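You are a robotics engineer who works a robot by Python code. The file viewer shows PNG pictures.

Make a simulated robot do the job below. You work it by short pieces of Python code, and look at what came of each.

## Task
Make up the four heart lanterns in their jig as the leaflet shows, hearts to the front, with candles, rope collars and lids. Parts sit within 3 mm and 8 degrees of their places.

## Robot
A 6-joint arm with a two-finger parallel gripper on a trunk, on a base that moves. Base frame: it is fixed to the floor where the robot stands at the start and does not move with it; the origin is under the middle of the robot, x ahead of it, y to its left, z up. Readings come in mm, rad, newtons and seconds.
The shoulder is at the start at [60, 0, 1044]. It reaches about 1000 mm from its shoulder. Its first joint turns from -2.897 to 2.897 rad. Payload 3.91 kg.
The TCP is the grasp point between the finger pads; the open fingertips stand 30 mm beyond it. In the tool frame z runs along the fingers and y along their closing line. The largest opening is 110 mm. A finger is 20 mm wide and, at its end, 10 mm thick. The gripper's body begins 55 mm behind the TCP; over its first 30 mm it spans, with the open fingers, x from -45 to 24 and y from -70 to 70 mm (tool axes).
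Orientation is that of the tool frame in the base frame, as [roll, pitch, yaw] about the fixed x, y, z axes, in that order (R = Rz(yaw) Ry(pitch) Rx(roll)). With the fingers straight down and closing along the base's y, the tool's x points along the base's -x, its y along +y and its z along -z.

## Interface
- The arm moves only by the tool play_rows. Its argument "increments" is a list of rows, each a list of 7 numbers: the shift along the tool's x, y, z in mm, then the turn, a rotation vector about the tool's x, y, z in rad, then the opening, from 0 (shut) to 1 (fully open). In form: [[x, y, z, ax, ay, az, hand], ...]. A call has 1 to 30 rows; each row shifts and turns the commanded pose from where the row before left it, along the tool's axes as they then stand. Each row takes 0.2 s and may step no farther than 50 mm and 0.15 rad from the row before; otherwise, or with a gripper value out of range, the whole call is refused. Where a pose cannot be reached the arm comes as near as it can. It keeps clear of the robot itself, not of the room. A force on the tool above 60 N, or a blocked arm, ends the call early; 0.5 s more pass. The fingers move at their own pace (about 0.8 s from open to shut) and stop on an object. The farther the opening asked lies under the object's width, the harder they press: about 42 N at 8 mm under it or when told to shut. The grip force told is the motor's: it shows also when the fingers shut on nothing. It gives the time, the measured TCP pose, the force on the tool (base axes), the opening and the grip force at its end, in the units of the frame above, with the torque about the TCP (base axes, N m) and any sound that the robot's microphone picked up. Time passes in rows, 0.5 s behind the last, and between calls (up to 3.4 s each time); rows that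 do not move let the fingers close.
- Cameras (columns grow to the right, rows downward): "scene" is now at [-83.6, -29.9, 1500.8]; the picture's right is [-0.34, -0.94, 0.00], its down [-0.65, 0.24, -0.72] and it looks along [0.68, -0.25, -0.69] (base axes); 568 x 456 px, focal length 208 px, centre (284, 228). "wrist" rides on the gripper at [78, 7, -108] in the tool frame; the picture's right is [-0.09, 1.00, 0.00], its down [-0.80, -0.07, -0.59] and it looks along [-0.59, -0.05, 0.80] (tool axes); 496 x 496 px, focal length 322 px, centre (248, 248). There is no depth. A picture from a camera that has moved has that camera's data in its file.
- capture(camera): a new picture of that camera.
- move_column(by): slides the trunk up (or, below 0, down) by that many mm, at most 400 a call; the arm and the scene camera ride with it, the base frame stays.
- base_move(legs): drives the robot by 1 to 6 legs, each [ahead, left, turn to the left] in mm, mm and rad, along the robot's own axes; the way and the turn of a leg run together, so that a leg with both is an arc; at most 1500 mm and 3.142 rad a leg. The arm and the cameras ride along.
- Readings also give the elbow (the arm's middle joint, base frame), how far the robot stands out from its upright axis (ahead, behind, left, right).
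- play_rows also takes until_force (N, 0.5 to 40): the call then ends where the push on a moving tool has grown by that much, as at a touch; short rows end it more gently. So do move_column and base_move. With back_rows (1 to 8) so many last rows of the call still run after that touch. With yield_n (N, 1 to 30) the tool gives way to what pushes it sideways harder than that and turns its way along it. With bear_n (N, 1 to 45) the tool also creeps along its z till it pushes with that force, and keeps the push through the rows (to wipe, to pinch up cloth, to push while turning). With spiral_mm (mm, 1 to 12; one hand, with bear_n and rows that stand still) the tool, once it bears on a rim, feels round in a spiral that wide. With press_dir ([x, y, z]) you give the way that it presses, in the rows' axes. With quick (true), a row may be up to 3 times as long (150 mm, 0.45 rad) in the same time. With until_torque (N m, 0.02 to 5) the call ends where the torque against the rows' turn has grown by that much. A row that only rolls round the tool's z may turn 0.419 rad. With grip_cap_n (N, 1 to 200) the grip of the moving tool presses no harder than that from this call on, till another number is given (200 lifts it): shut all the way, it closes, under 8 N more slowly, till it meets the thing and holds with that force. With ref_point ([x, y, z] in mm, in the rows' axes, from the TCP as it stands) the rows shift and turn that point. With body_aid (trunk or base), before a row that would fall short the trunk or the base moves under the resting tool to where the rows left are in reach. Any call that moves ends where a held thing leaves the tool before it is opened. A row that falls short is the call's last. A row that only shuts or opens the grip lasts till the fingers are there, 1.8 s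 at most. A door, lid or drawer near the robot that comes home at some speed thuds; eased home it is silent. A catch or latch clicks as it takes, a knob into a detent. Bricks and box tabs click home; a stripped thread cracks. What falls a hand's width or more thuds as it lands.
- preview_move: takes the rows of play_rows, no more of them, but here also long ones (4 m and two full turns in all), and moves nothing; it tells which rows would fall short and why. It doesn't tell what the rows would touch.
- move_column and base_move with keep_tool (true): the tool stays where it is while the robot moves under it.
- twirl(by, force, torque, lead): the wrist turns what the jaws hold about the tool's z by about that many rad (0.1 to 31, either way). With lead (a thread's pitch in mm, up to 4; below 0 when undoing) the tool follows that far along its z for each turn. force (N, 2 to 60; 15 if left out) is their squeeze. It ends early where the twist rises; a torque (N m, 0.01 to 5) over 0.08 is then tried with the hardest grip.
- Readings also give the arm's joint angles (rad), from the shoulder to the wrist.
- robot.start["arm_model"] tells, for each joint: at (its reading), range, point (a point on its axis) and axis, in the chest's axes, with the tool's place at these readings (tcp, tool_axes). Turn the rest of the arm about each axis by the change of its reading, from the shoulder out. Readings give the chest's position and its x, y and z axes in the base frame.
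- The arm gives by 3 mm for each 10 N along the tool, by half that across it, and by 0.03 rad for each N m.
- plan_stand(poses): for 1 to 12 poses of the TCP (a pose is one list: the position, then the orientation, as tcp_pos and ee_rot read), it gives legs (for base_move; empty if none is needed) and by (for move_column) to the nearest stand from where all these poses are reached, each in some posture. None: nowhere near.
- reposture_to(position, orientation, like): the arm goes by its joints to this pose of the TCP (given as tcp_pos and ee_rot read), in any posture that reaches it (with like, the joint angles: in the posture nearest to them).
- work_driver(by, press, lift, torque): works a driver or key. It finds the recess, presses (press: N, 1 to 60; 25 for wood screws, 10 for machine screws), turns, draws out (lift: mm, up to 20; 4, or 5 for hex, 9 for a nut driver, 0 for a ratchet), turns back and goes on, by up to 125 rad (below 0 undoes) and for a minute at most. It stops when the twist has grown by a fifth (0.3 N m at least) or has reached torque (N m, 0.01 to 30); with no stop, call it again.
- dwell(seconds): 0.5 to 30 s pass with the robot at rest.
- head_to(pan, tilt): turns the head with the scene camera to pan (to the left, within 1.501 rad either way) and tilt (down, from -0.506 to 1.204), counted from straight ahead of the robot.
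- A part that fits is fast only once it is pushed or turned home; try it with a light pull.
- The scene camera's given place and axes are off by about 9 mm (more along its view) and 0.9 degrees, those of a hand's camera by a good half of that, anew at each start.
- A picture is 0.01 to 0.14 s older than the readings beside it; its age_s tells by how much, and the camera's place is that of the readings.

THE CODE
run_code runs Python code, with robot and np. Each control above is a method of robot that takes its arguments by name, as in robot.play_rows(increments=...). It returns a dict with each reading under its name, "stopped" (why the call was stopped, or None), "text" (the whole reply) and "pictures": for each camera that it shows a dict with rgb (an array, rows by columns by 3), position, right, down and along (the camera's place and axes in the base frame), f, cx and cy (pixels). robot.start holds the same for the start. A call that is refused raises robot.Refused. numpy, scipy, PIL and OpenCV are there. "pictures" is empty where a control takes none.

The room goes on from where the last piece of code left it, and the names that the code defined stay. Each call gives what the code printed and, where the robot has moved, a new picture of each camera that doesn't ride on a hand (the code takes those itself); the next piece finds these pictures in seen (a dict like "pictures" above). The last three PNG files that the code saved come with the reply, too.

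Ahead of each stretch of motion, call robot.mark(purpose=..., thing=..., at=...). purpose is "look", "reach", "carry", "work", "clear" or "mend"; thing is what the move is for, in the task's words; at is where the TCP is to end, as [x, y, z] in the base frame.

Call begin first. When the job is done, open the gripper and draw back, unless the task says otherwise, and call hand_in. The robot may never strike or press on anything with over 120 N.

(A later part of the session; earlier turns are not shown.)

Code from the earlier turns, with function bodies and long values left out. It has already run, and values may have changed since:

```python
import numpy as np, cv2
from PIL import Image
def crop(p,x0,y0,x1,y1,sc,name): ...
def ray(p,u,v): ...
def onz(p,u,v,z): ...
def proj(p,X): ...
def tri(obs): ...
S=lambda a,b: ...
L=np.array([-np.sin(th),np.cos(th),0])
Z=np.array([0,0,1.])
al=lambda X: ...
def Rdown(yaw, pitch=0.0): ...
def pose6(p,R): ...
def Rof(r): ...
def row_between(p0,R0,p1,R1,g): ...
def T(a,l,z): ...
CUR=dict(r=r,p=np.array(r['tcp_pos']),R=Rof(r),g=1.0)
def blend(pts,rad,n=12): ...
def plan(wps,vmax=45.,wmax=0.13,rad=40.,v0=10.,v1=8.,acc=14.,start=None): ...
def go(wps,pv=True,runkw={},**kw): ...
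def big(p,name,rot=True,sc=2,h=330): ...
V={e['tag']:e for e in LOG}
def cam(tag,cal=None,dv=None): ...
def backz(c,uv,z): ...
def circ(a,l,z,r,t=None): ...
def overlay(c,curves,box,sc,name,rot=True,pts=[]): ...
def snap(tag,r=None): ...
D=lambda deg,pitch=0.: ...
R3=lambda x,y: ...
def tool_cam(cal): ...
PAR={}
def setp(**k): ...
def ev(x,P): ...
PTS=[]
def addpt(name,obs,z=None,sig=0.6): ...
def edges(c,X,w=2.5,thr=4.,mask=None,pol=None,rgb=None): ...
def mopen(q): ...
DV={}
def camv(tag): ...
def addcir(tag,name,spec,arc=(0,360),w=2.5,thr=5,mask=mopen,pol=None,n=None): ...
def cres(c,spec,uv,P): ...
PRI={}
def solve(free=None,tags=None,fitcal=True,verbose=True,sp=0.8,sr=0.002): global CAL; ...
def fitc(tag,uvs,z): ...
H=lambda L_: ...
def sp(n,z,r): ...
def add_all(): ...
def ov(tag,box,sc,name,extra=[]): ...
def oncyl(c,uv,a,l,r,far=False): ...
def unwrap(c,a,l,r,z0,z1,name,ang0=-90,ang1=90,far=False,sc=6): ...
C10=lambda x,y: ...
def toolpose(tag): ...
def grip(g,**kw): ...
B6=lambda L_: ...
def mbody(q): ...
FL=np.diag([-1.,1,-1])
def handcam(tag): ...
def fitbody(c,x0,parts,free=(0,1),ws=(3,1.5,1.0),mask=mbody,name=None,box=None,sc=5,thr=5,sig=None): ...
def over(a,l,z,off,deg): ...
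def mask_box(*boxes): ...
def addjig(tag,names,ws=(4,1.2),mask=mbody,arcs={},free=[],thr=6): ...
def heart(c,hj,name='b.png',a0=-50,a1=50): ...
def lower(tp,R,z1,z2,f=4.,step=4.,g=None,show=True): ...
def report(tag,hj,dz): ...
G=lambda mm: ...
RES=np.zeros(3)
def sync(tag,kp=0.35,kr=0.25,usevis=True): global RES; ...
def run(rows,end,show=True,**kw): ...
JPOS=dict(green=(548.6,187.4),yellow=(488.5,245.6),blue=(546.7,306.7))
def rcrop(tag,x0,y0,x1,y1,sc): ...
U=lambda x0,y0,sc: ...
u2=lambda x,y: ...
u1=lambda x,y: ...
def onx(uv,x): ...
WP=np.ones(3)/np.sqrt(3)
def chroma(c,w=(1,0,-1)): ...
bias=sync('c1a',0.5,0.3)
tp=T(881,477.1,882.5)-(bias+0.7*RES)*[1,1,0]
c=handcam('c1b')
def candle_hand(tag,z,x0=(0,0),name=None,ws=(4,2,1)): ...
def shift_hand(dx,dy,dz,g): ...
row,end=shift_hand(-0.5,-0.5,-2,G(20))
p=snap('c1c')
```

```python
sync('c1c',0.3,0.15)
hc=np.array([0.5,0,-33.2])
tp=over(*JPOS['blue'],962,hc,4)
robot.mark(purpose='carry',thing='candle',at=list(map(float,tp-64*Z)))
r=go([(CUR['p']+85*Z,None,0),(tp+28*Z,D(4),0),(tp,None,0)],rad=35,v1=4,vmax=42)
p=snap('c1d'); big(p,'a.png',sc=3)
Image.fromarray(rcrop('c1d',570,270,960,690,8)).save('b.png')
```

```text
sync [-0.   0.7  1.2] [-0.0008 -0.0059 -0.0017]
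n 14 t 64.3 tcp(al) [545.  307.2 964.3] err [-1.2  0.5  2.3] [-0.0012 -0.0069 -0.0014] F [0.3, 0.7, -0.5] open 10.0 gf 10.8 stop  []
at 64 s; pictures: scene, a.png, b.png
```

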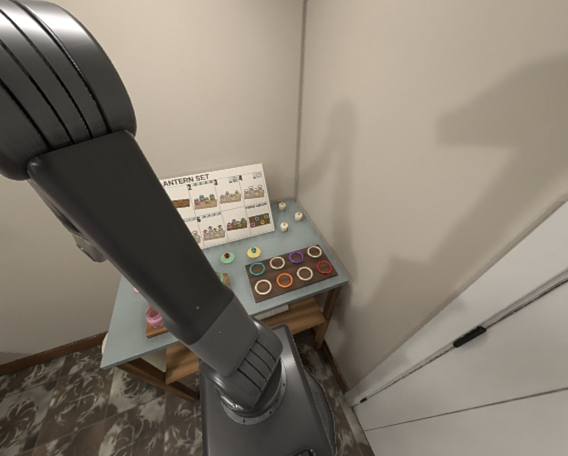

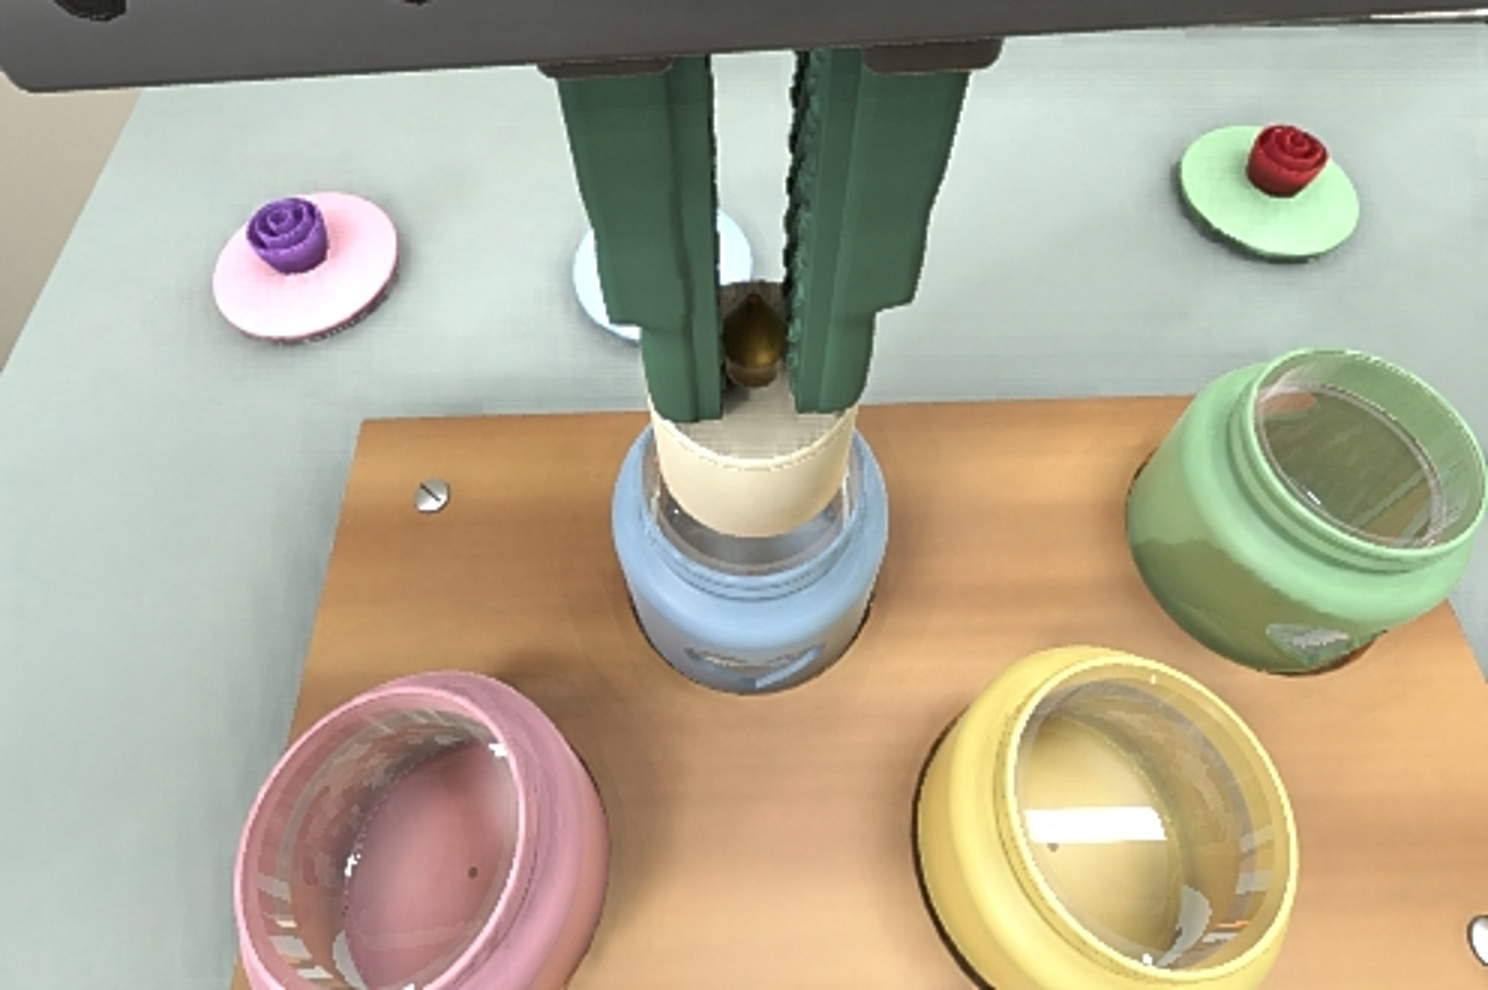

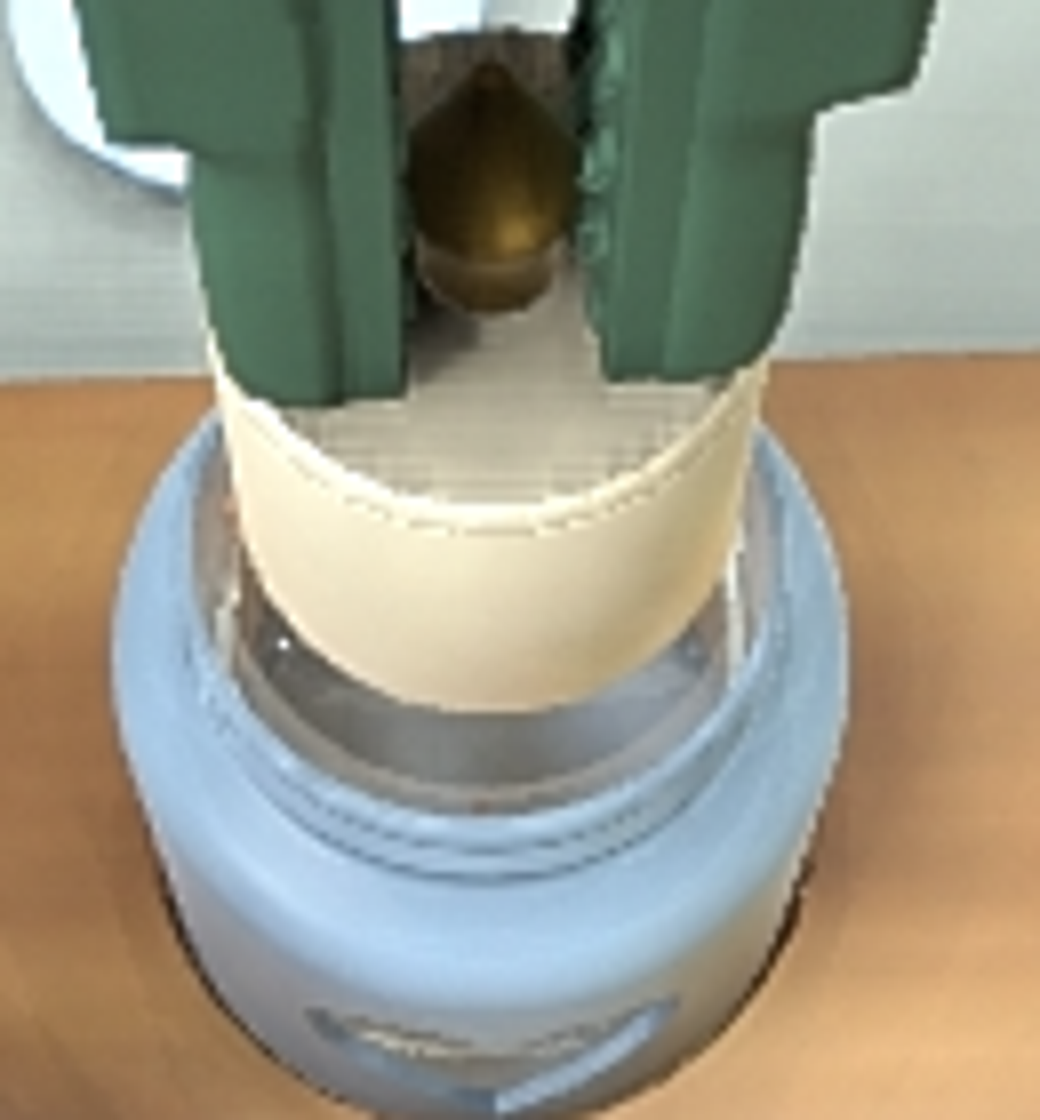

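```python
for k,n in dict(green='Jg',yellow='Jy',blue='Jb',pink='Jp').items(): PAR[n+'_a'],PAR[n+'_l']=JPOS[k]
setp(zr2=890.6,ri=21.0)
zsh=lambda P:P['zr2']-18.0
def mcand(q): return mbody(q) or (209<q[0]<281 and q[1]>148) or (170<q[0]<312 and q[1]>190)
def mcand(q,_p=np.array([R3(*u) for u in [(550,50),(603,328),(636,330),(648,410),(658,475),(690,520),(750,542),(810,525),(850,475),(863,410),(878,315),(920,308),(975,50)]],np.float32)):
    return mbody(q) or cv2.pointPolygonTest(_p,(float(q[0]),float(q[1])),True)>-1.5
def addjars(tag,names,ws=(4,2,1.2),mask=mcand,lids=(),free=[]):
    for w in ws:
        for n in names:
            addcir(tag,n+'in',sp(n,'zr2','ri'),arc=(-180,180),w=w,thr=6,mask=mask,pol=POL)
        for n in lids: addcir(tag,n,sp(n,'zl','rl'),arc=(70,290),w=w,mask=mask)
        solve(free=free,tags=[tag],fitcal=False,verbose=False)
# polarity: brighter outside the circle
c=camv('c1d'); q=proj(c,circ(500,300,890,21)); tq=q[1]-q[0]; nq=np.array([tq[1],-tq[0]]); sgn=np.sign(nq@(q[0]-q.mean(0))); POL=sgn*WP; print(sgn)
PTS.append(('c1d',('scBL_a','scBL_l','scBL_z'),np.array(R3(432,494)),0.7)); PTS.append(('c1d',('jBL_a','jBL_l','zj'),np.array(R3(362,421)),0.6))
addjars('c1d',['Jg','Jy','Jb','Jp'],lids=['lp'],ws=(3,2))
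JF=[n+s for n in ('Jg','Jy','Jb','Jp') for s in ('_a','_l')]
for n in ('Jg','Jy','Jb','Jp'): PRI[n+'_a']=(PAR[n+'_a'],0.5); PRI[n+'_l']=(PAR[n+'_l'],0.5)
PRI['zr2']=(890.8,0.7)
addjars('c1d',['Jg','Jy','Jb','Jp'],lids=['lp'],ws=(1.5,1.2),free=JF+['zr2','ri'])
solve(free=JF+['zr2','ri'],tags=['c1d'],fitcal=False,verbose=2)
ov('c1d',(0,0,496,330),3,'a.png')
f=fitbody(handcam('c1d'),(0.5,0,-33.2),[(-30,17.1,(-70,70))],free=(0,1),ws=(2,1)); print(f); hc=f[0]
print(fitbody(handcam('c1d'),hc,[(-30,17.1,(-70,70))],free=(0,1,3),ws=(1,1)))
report('c1d',hc,-30)
```

```text
-1.0
CAL [-2.1573e+00  3.2540e-01  6.3021e+00 -6.3000e-03  6.3000e-03 -4.7000e-03] sd [1. 1. 1. 1. 1. 1.] cost 27.0
c1d [-0.2 -0.5  1.2] [ 0.0002 -0.0005 -0.0031]; 
Jg_a=549.4±0.3, Jg_l=187.3±0.4, Jy_a=488.6±0.2, Jy_l=245.8±0.3, Jb_a=546.1±0.2, Jb_l=307.6±0.2, Jp_a=485.5±0.2, Jp_l=365.7±0.3, zr2=890.7±0.5, ri=21.0±0.1
{('c1d', 'scBL_a'): [-0.08, -0.39], ('c1d', 'jBL_a'): [-0.2, 0.58], ('c1d', 'Jgin'): (111, 0.21), ('c1d', 'Jyin'): (151, 0.16), ('c1d', 'Jbin'): (76, 0.53), ('c1d', 'Jpin'): (121, 0.18), ('c1d', 'lp'): (66, 0.35)}
(array([  0.67090271,   0.05474456, -33.2       ,   0.        ]), 55, 0.2)
(array([  1.28872966,  -0.04677101, -33.2       ,   0.52422578]), 53, 0.09)
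tool [544.9 306.9 963.4] thing [545.9 307.2 900.2] yaw 4.0 tilt [5.6 2.6]
at 64 s; pictures: a.png
```

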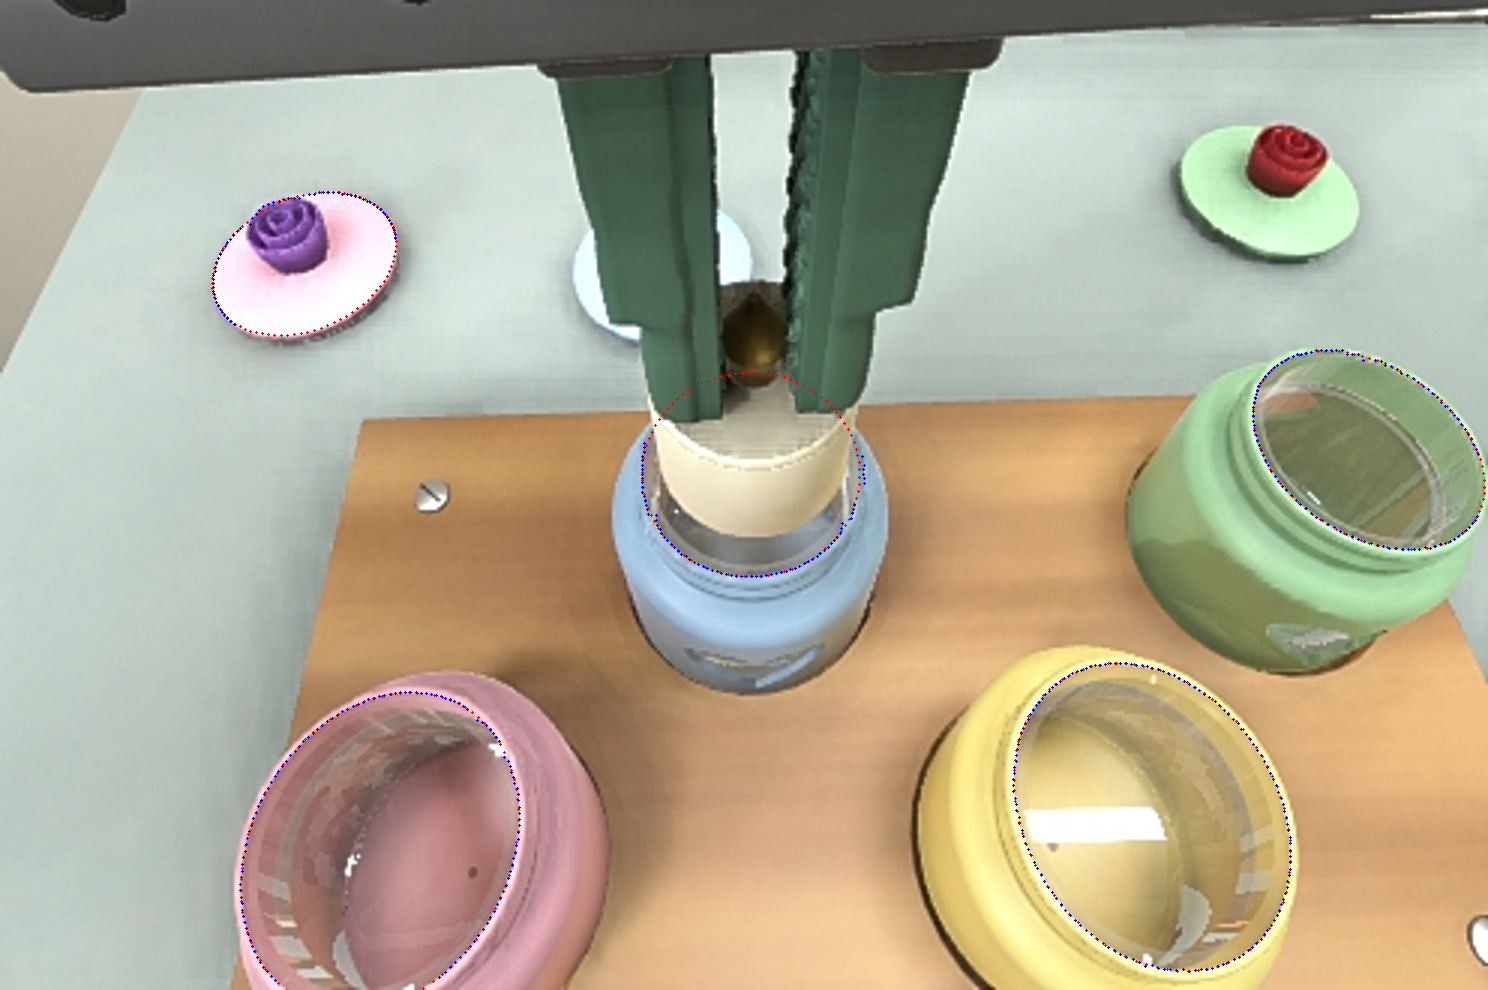

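```python
sync('c1d',0.4,0.4)
tp=over(PAR['Jb_a'],PAR['Jb_l'],900,(0.5,0),4)-0.7*RES
r=lower(tp,D(4),954,922,f=2.5,step=4)
p=snap('c1e'); big(p,'a.png',sc=3)
addjars('c1e',['Jg','Jy','Jp','Jb'],ws=(4,2,1.2))
report('c1e',(0,0,0),-30); print(DV['c1e'].round(4))
```

```text
sync [-1.3  0.3  1.4] [ 0.0006 -0.0062 -0.0005]
n 10 t 66.7 tcp(al) [545.8 307.8 922.1] err [-0.4  0.4  0.1] [-0.0012 -0.0069 -0.0014] F [-1.1, 0.0, 0.5] open 10.0 gf 10.6 stop  []
tool [545.9 308.2 921.2] thing [546.  308.2 891.2] yaw 4.0 tilt [4.  1.7]
[ 6.480e-01  5.468e-01 -6.667e-01  8.000e-04  5.000e-04 -1.300e-03]
at 67 s; pictures: scene, a.png
```

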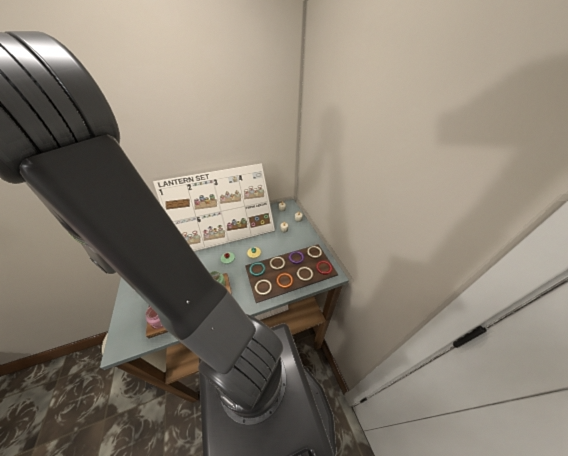

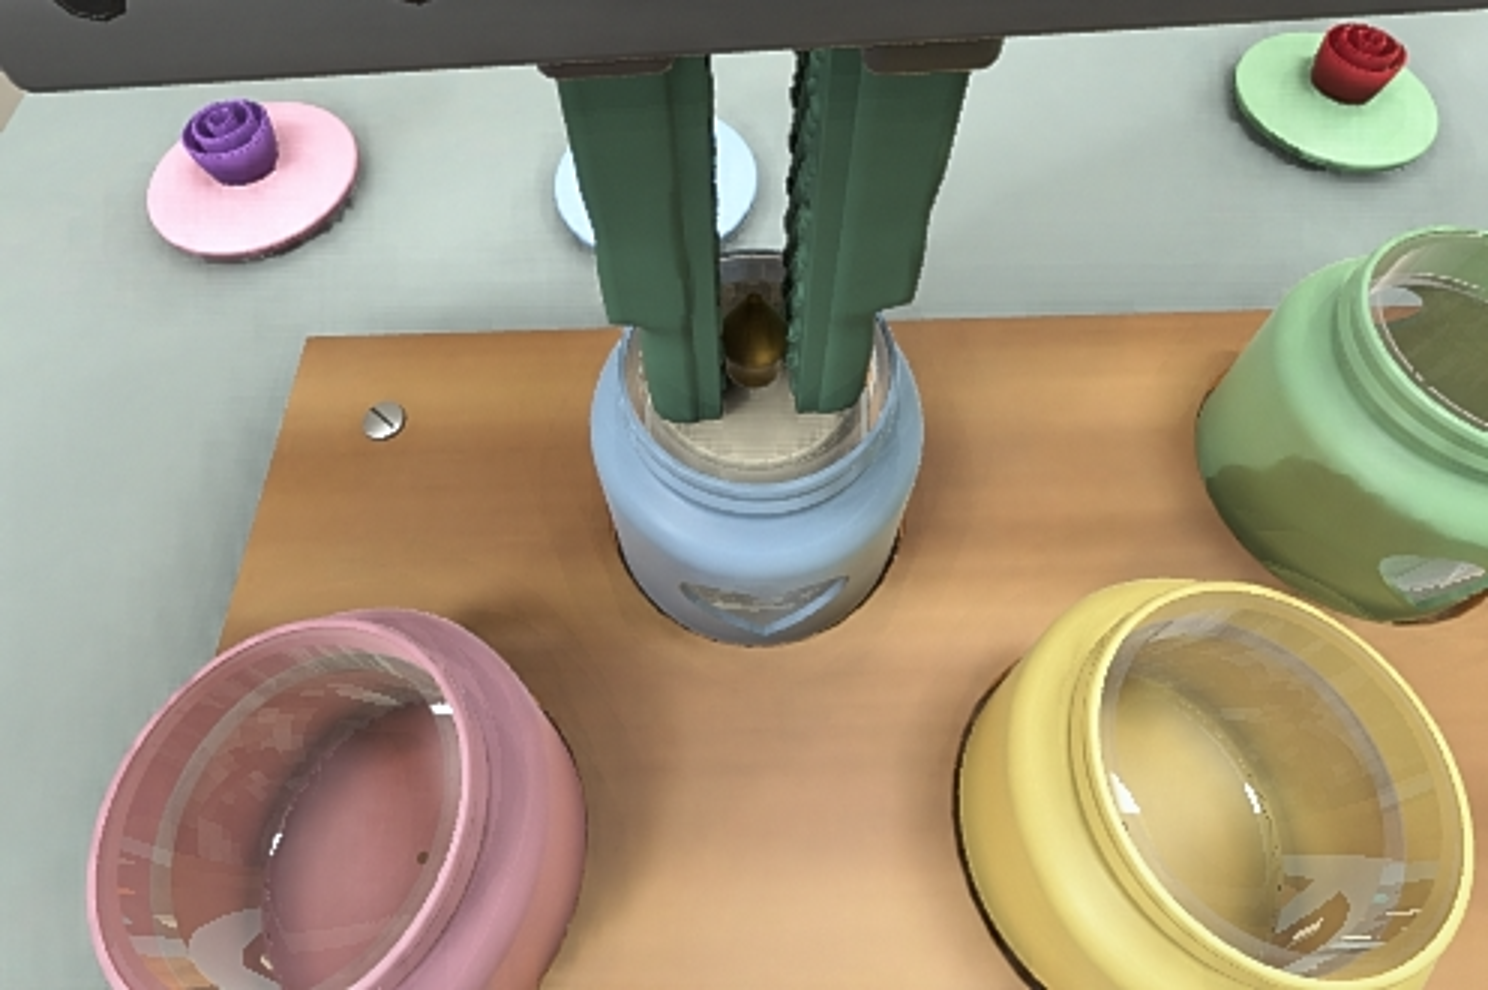

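```python
sync('c1e',0.3,0.3)
tp=CUR['p']-0.5*L
r=lower(tp,D(4),917,891,f=2.5,step=3)
p=snap('c1f'); big(p,'a.png',sc=3)
addjars('c1f',['Jy','Jp','Jb'],ws=(4,2,1.2))
report('c1f',(0,0,0),-30); print(DV['c1f'].round(4))
Image.fromarray(rcrop('c1f',540,150,990,660,7)).save('b.png')
```

```text
sync [-0.3  0.8 -0.8] [ 0.0003 -0.0043 -0.0007]
n 10 t 69.1 tcp(al) [548.8 307.8 897.6] err [2.7 0.6 6.6] [ 0.0062  0.0014 -0.0024] F [0.6, 0.6, -0.8] open 10.0 gf 11.0 stop stopped in row 9: the force on the tool changed by as much as was asked; the commanded pos []
tool [547.4 307.5 897.3] thing [547.2 307.6 867.3] yaw 4.0 tilt [-6.1  3.5]
[ 9.665e-01 -4.926e-01 -5.267e-01 -0.000e+00  1.900e-03  1.000e-04]
at 69 s; pictures: scene, a.png, b.png
```

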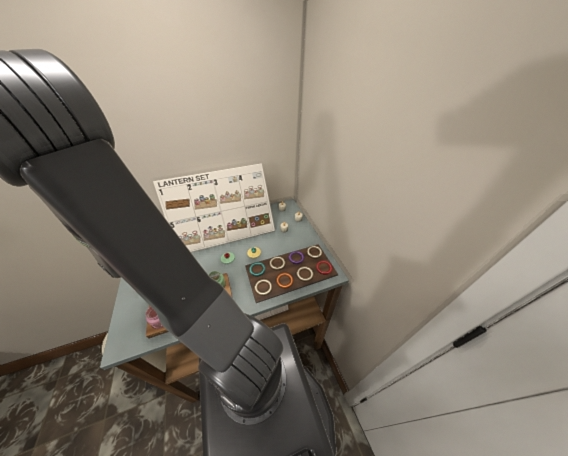

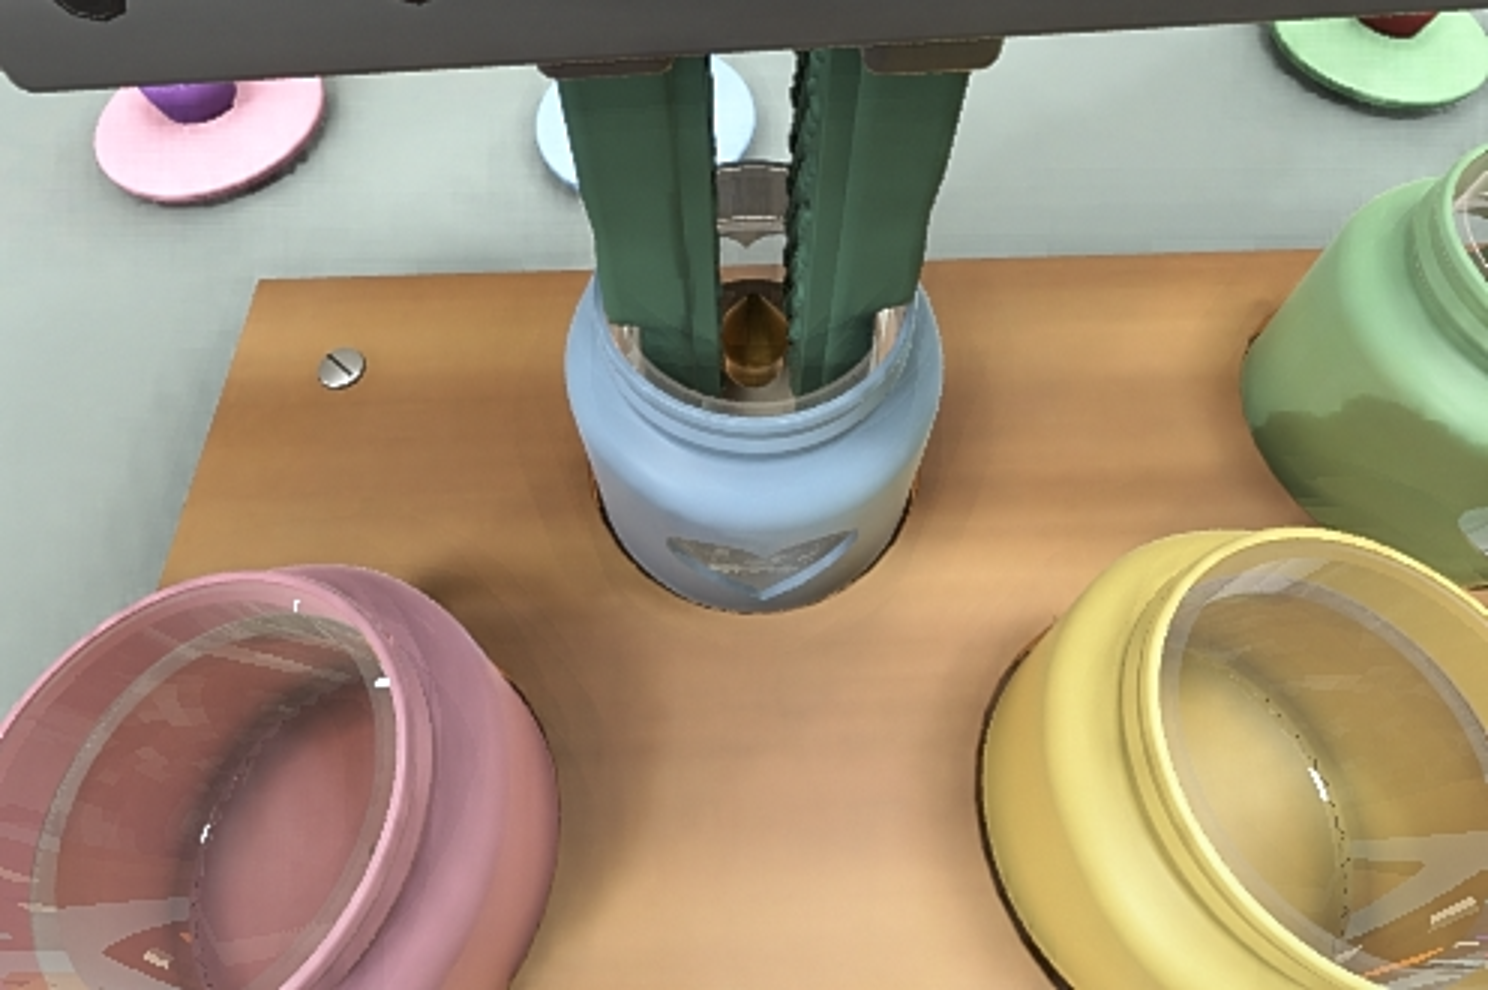

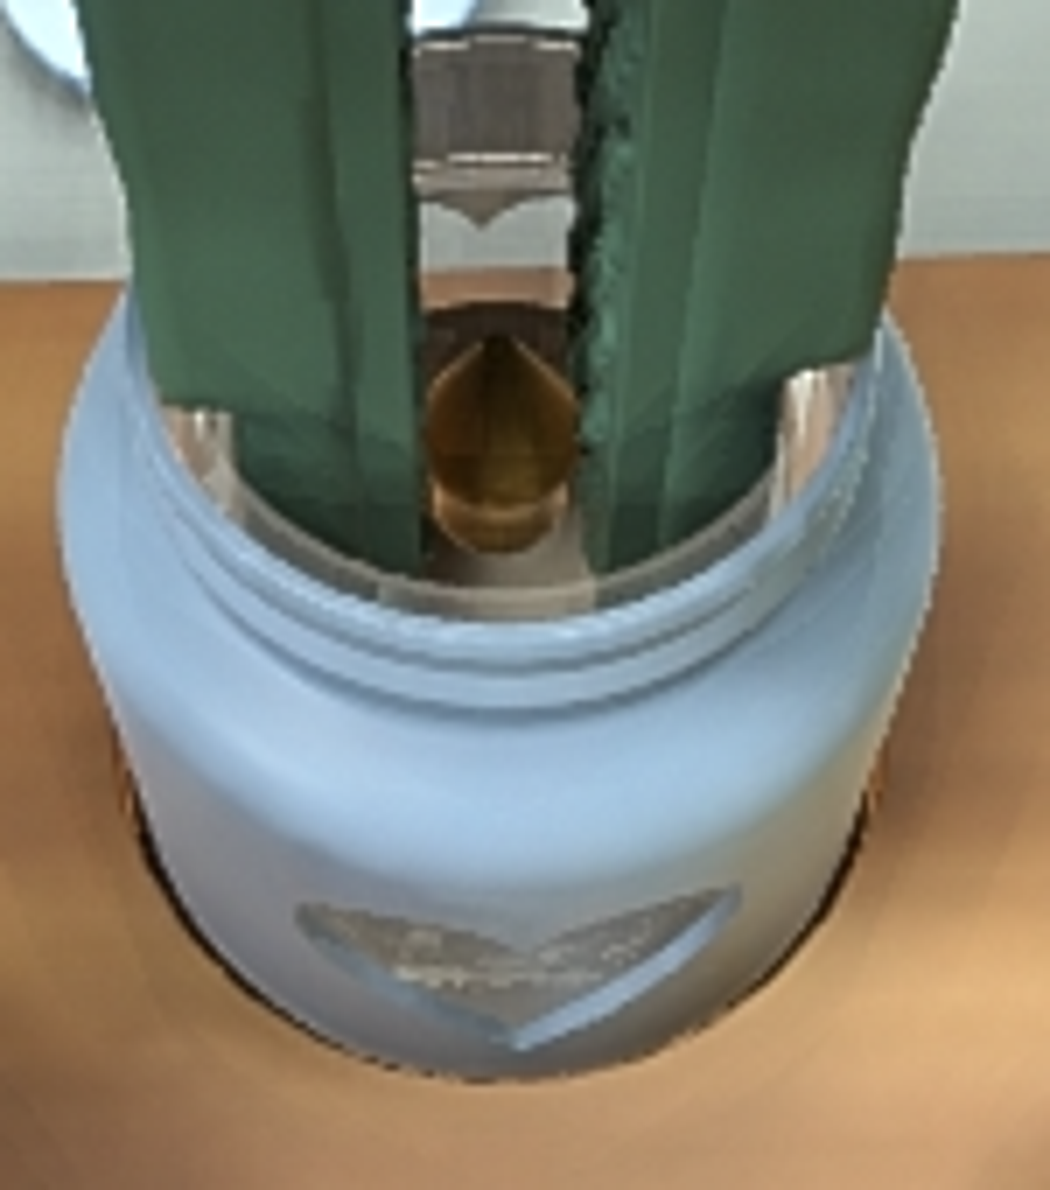

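```python
robot.mark(purpose='clear',thing='candle',at=list(map(float,CUR['p']+45*Z)))
r=grip(G(12.3))
print(r['text'])
p=snap('c1g')
Image.fromarray(rcrop('c1g',540,150,990,660,7)).save('b.png')
addjars('c1g',['Jy','Jp'],ws=(4,2,1.2)); report('c1g',(0,0,0),-30)
def jarfit(tag,n,ws=(3,1.5,1),name=None,mask=mcand,free=(0,1)):
    return fitbody(camv(tag),(PAR[n+'_a'],PAR[n+'_l'],PAR['zr2']),[(0,21.0,(-70,70),POL),(-18,28.4,(70,100)),(-18,28.4,(-100,-70))],free=free,ws=ws,mask=mask,name=name,sc=6)
for t in ('c1d','c1e','c1f','c1g'): print(jarfit(t,'Jb'))
```

```text
n 1 t 69.9 tcp(al) [548.2 307.9 897.3] err [ 2.1  0.7 -0.3] [ 0.0042  0.002  -0.0024] F [0.4, 1.3, 1.8] open 10.1 gf 1.2 stop  []
t: 69.9
tcp_pos: [618.5, 113.0, 897.3]
ee_rot: [3.138, -0.003, 2.878]
contact_force: [0.4, 1.3, 1.8]
mean force: [0.19, 0.11, 0.57]
ft_torque: [0.01, -0.01, 0.04]
opening: 10.1
gripper_force: 1.2
joint angles: [-0.695, 0.586, 0.0, 1.963, 0.01, 0.592, 0.614]
elbow: [446.6, 116.8, 1428.2]
joints allow a turn about the tool's z of: [2.269, -3.665]
trunk travel left (down, up): [-459.0, 81.0]
robot x, y, heading: [205.3, 66.4, -0.336]
stands out: [425.0, 280.0, 287.0, 280.0]
chest position: [205.8, 66.6, 1043.4]
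chest axes: [[0.9455, -0.3256, -0.0005], [0.3256, 0.9455, -0.0008], [0.0007, 0.0006, 1.0]]
head pan, tilt: [-0.349, 0.766]
tool [546.8 307.5 897.1] thing [546.6 307.6 867.1] yaw 4.0 tilt [-5.7  2.7]
(array([546.13798818, 307.59136195, 890.71571896,   0.        ]), 98, 0.15)
(array([546.57058334, 307.58260783, 890.71571896,   0.        ]), 63, 0.35)
(array([546.52632472, 307.44675165, 890.71571896,   0.        ]), 61, 0.22)
(array([546.43560095, 307.36420918, 890.71571896,   0.        ]), 56, 0.33)
at 70 s; pictures: scene, b.png
```

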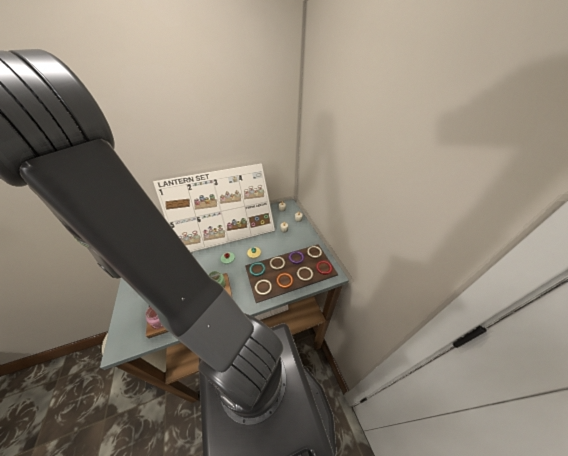

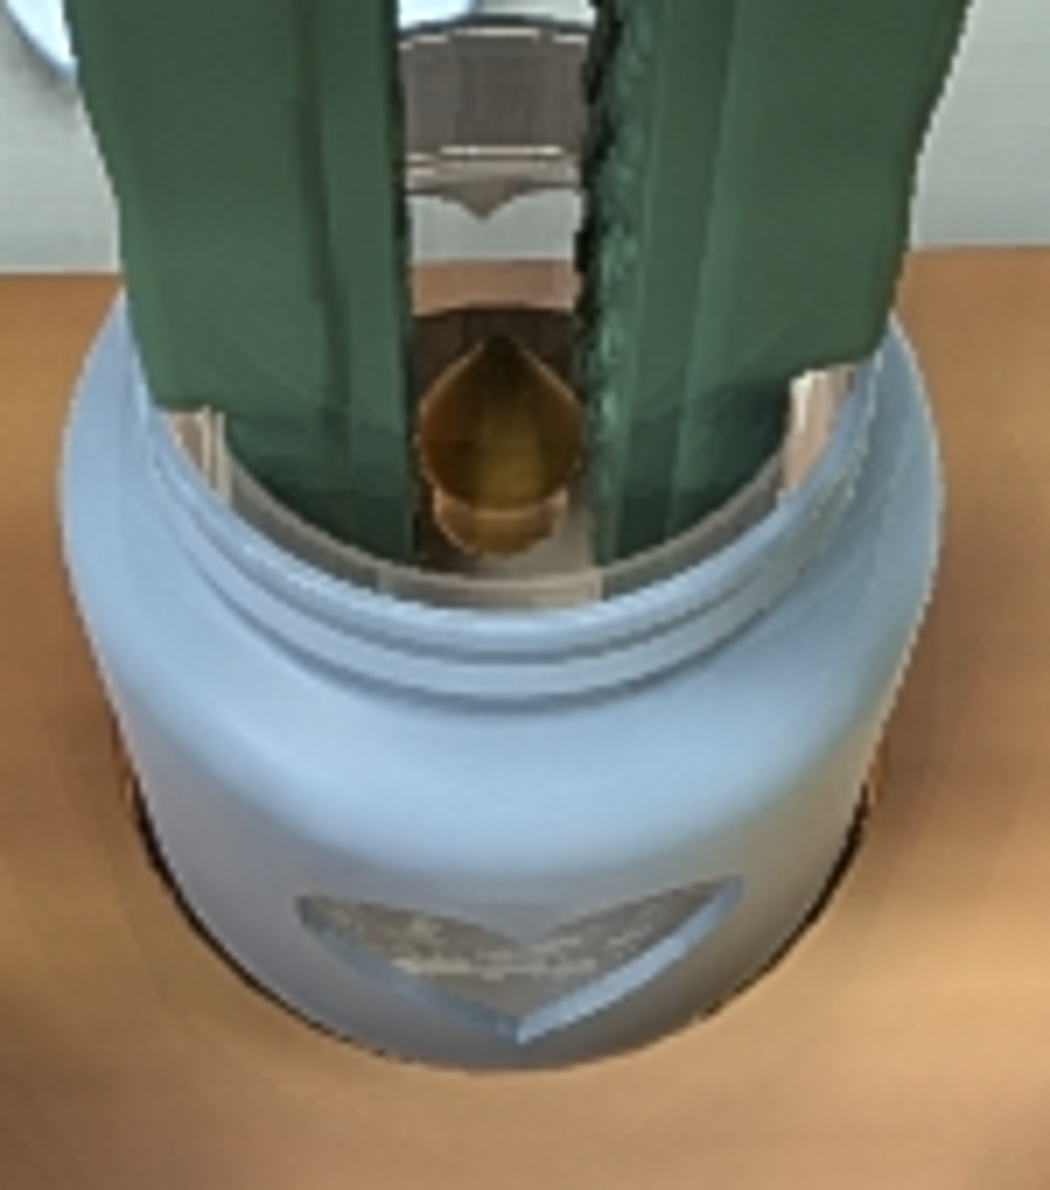

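```python
r=robot.dwell(seconds=0.5); print(r['opening'],r['gripper_force'],r['contact_force'],al(np.array(r['tcp_pos']))); CUR['r']=r
p=snap('c1h')
Image.fromarray(rcrop('c1h',540,150,990,660,7)).save('b.png')
```

```text
10.7 2.6 [-0.9, 2.3, 1.6] [548.2 307.8 897.3]
at 70 s; pictures: scene, b.png
```

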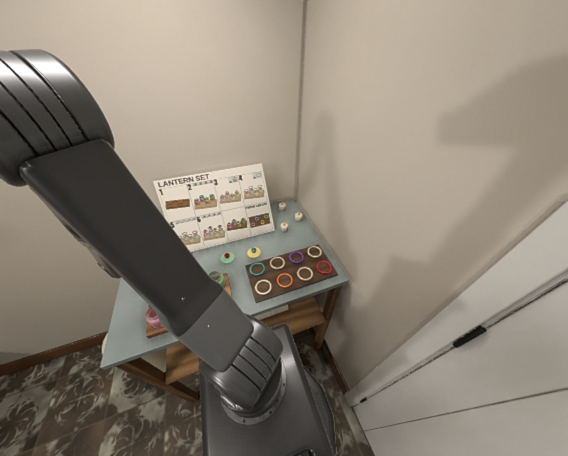

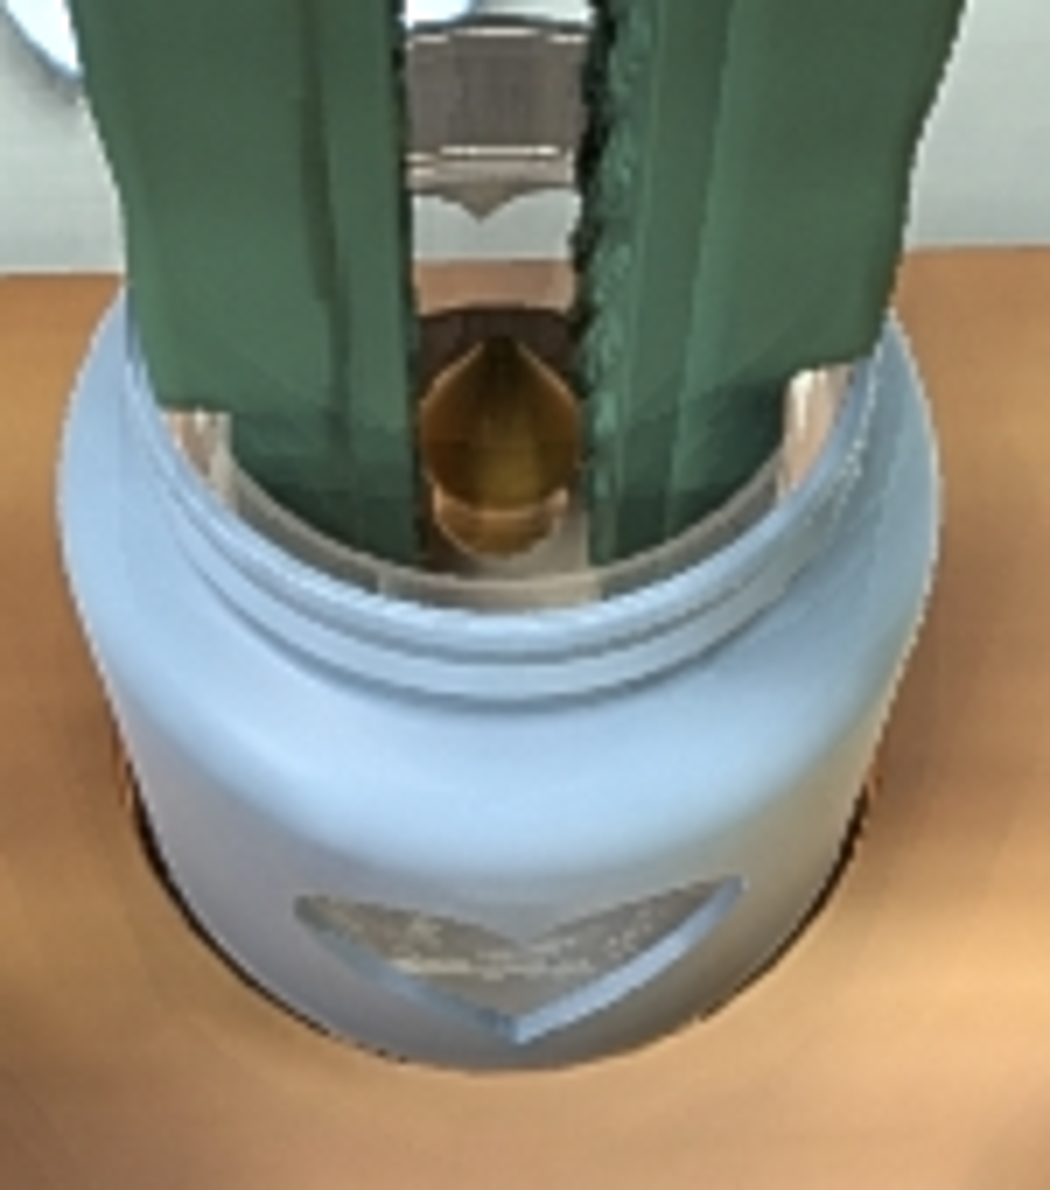

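```python
print(CUR['r']['t'])
r=robot.dwell(seconds=1.0); print(r['t'],r['opening'],r['gripper_force'],r['contact_force'],r['ft_torque'],al(np.array(r['tcp_pos']))); CUR['r']=r
print(r['text'])
p=snap('c1i')
def gap(tag,row=255):
    g=V[tag]['p']['rgb'][row-2:row+3].astype(float).mean(0); gg=g[:,1]-(g[:,0]+g[:,2])/2; br=g.mean(1)
    xs=np.arange(496)+0.5; d=np.diff(br)
    def e(lo,hi,s):
        k=lo+np.argmax(s*d[lo:hi]); w=np.maximum(s*d[k-1:k+2],0); return (w@np.arange(k,k+3))/w.sum()
    return round(e(170,200,-1),2),round(e(285,310,1),2)
for t in ('c1d','c1f','c1g','c1h','c1i'): a,b=gap(t,275); print(t,a,b,round(b-a,2))
```

```text
70.4
71.4 11.2 0.0 [0.0, -0.1, 1.7] [0.05, -0.02, -0.02] [548.7 308.2 897.4]
t: 71.4
tcp_pos: [619.1, 113.1, 897.4]
ee_rot: [3.141, 0.002, 2.882]
contact_force: [0.0, -0.1, 1.7]
mean force: [0.01, 0.38, 1.03]
ft_torque: [0.05, -0.02, -0.02]
opening: 11.2
gripper_force: 0.0
joint angles: [-0.698, 0.585, 0.0, 1.967, 0.0, 0.585, 0.627]
elbow: [442.5, 118.2, 1429.7]
trunk travel left (down, up): [-459.0, 81.0]
robot x, y, heading: [205.3, 66.4, -0.336]
stands out: [424.0, 280.0, 287.0, 280.0]
chest position: [205.8, 66.6, 1043.4]
chest axes: [[0.9455, -0.3256, -0.0005], [0.3256, 0.9455, -0.0008], [0.0008, 0.0006, 1.0]]
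head pan, tilt: [-0.349, 0.766]
c1d 180.19 304.64 124.45
c1f 180.16 304.57 124.41
c1g 178.56 306.36 127.8
c1h 179.29 305.54 126.25
c1i 177.77 307.2 129.43
at 71 s; pictures: scene
```

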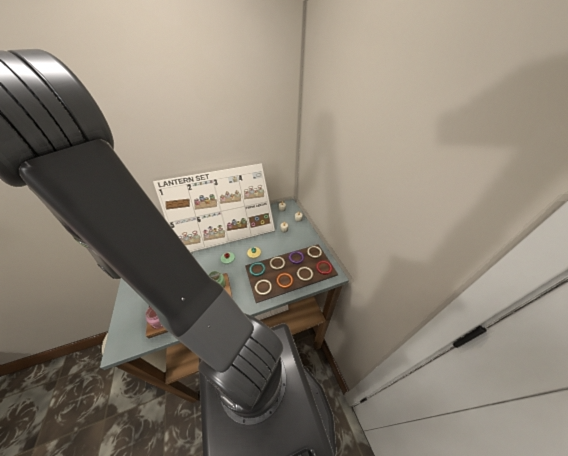

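```python
r=robot.dwell(seconds=0.5); print(r['t'],r['opening'],r['gripper_force'],r['contact_force'],r['ft_torque'],al(np.array(r['tcp_pos'])),[l for l in r['text'].split('\n') if 'mean' in l]); CUR['r']=r
p=snap('c1j'); a,b=gap('c1j',275); print(b-a)
Image.fromarray(rcrop('c1j',540,150,990,660,7)).save('b.png')
addjars('c1j',['Jy','Jp'],ws=(4,2,1.2)); report('c1j',(0,0,0),-30); print(jarfit('c1j','Jb'))
```

```text
71.9 11.2 0.0 [0.6, 0.0, 0.0] [0.02, -0.01, -0.02] [548.7 308.2 897.3] ['mean force: [0.24, 0.03, 1.12]']
129.48999999999998
tool [547.4 307.8 897.1] thing [547.4 307.8 867.1] yaw 4.0 tilt [0.7 1. ]
(array([546.71631572, 307.59596574, 890.71571896,   0.        ]), 60, 0.46)
at 72 s; pictures: scene, b.png
```

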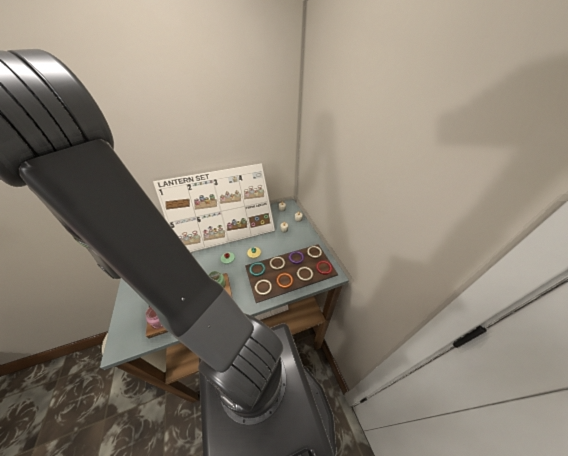

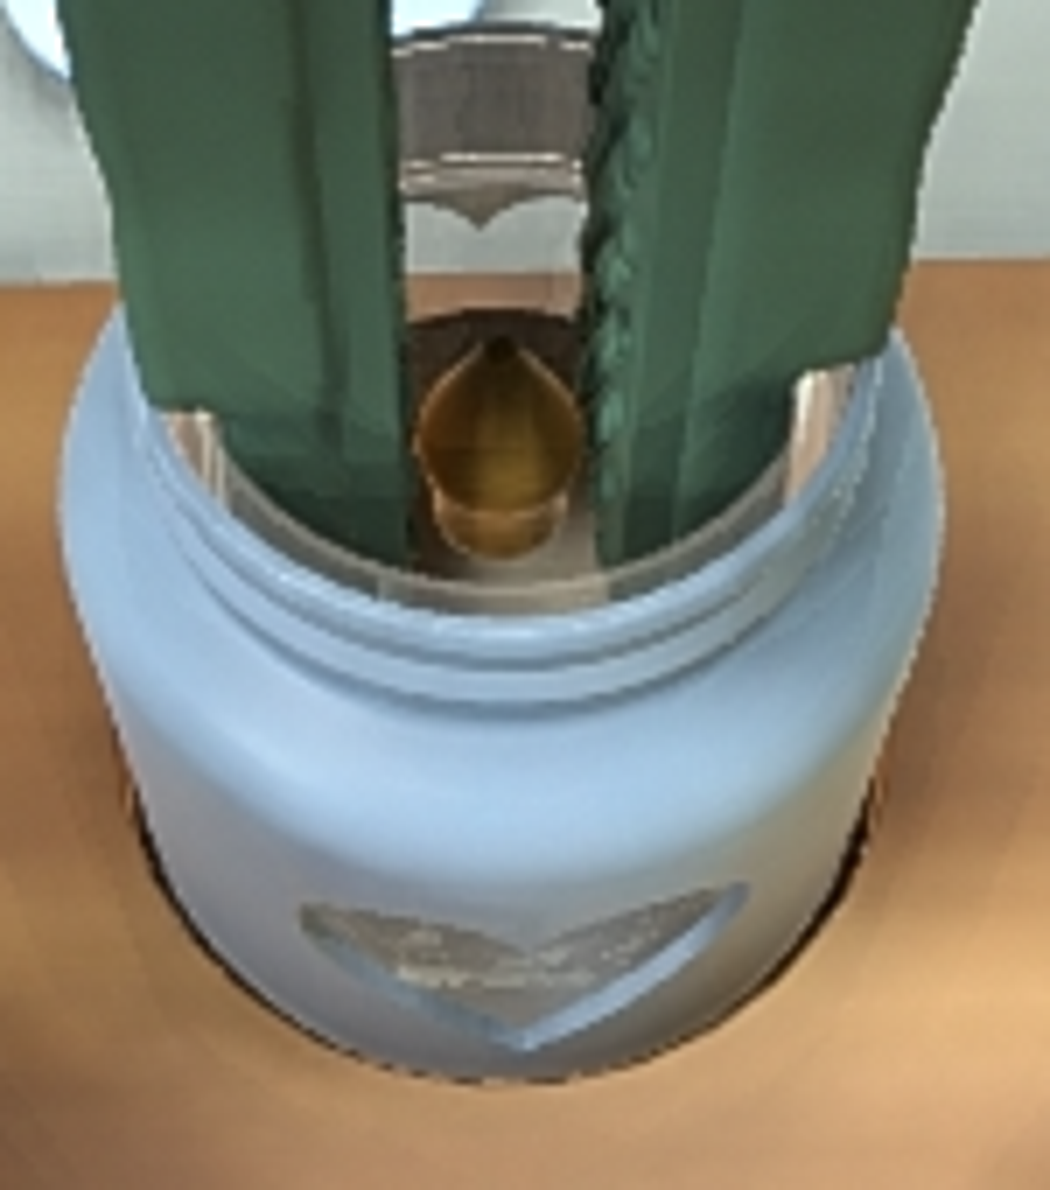

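```python
def up(dz,n,g=None,**kw):
    g=CUR['g'] if g is None else g
    d=CUR['R'].T@(Z*dz/n); rows=[[float(d[0]),float(d[1]),float(d[2]),0,0,0,float(g)]]*n
    return run(rows,(CUR['p']+Z*dz,CUR['R'],g),**kw)
r=up(5.5,2)
p=snap('c1k'); a,b=gap('c1k',275); print(b-a)
Image.fromarray(rcrop('c1k',540,150,990,660,7)).save('b.png')
addjars('c1k',['Jy','Jp'],ws=(4,2,1.2)); report('c1k',(0,0,0),-30); print(jarfit('c1k','Jb',ws=(6,3,1.5,1)))
```

```text
n 2 t 72.7 tcp(al) [545.5 306.3 901.3] err [-0.6 -0.8 -1.8] [ 0.0001 -0.0021  0.0016] F [0.6, 0.8, -1.0] open 11.2 gf 0.0 stop  []
129.72000000000003
tool [546.  306.8 901.6] thing [546.  306.8 871.6] yaw 4.0 tilt [1.3 0.2]
(array([549.34859794, 308.14341976, 890.71571896,   0.        ]), 47, 0.39)
at 73 s; pictures: scene, b.png
```

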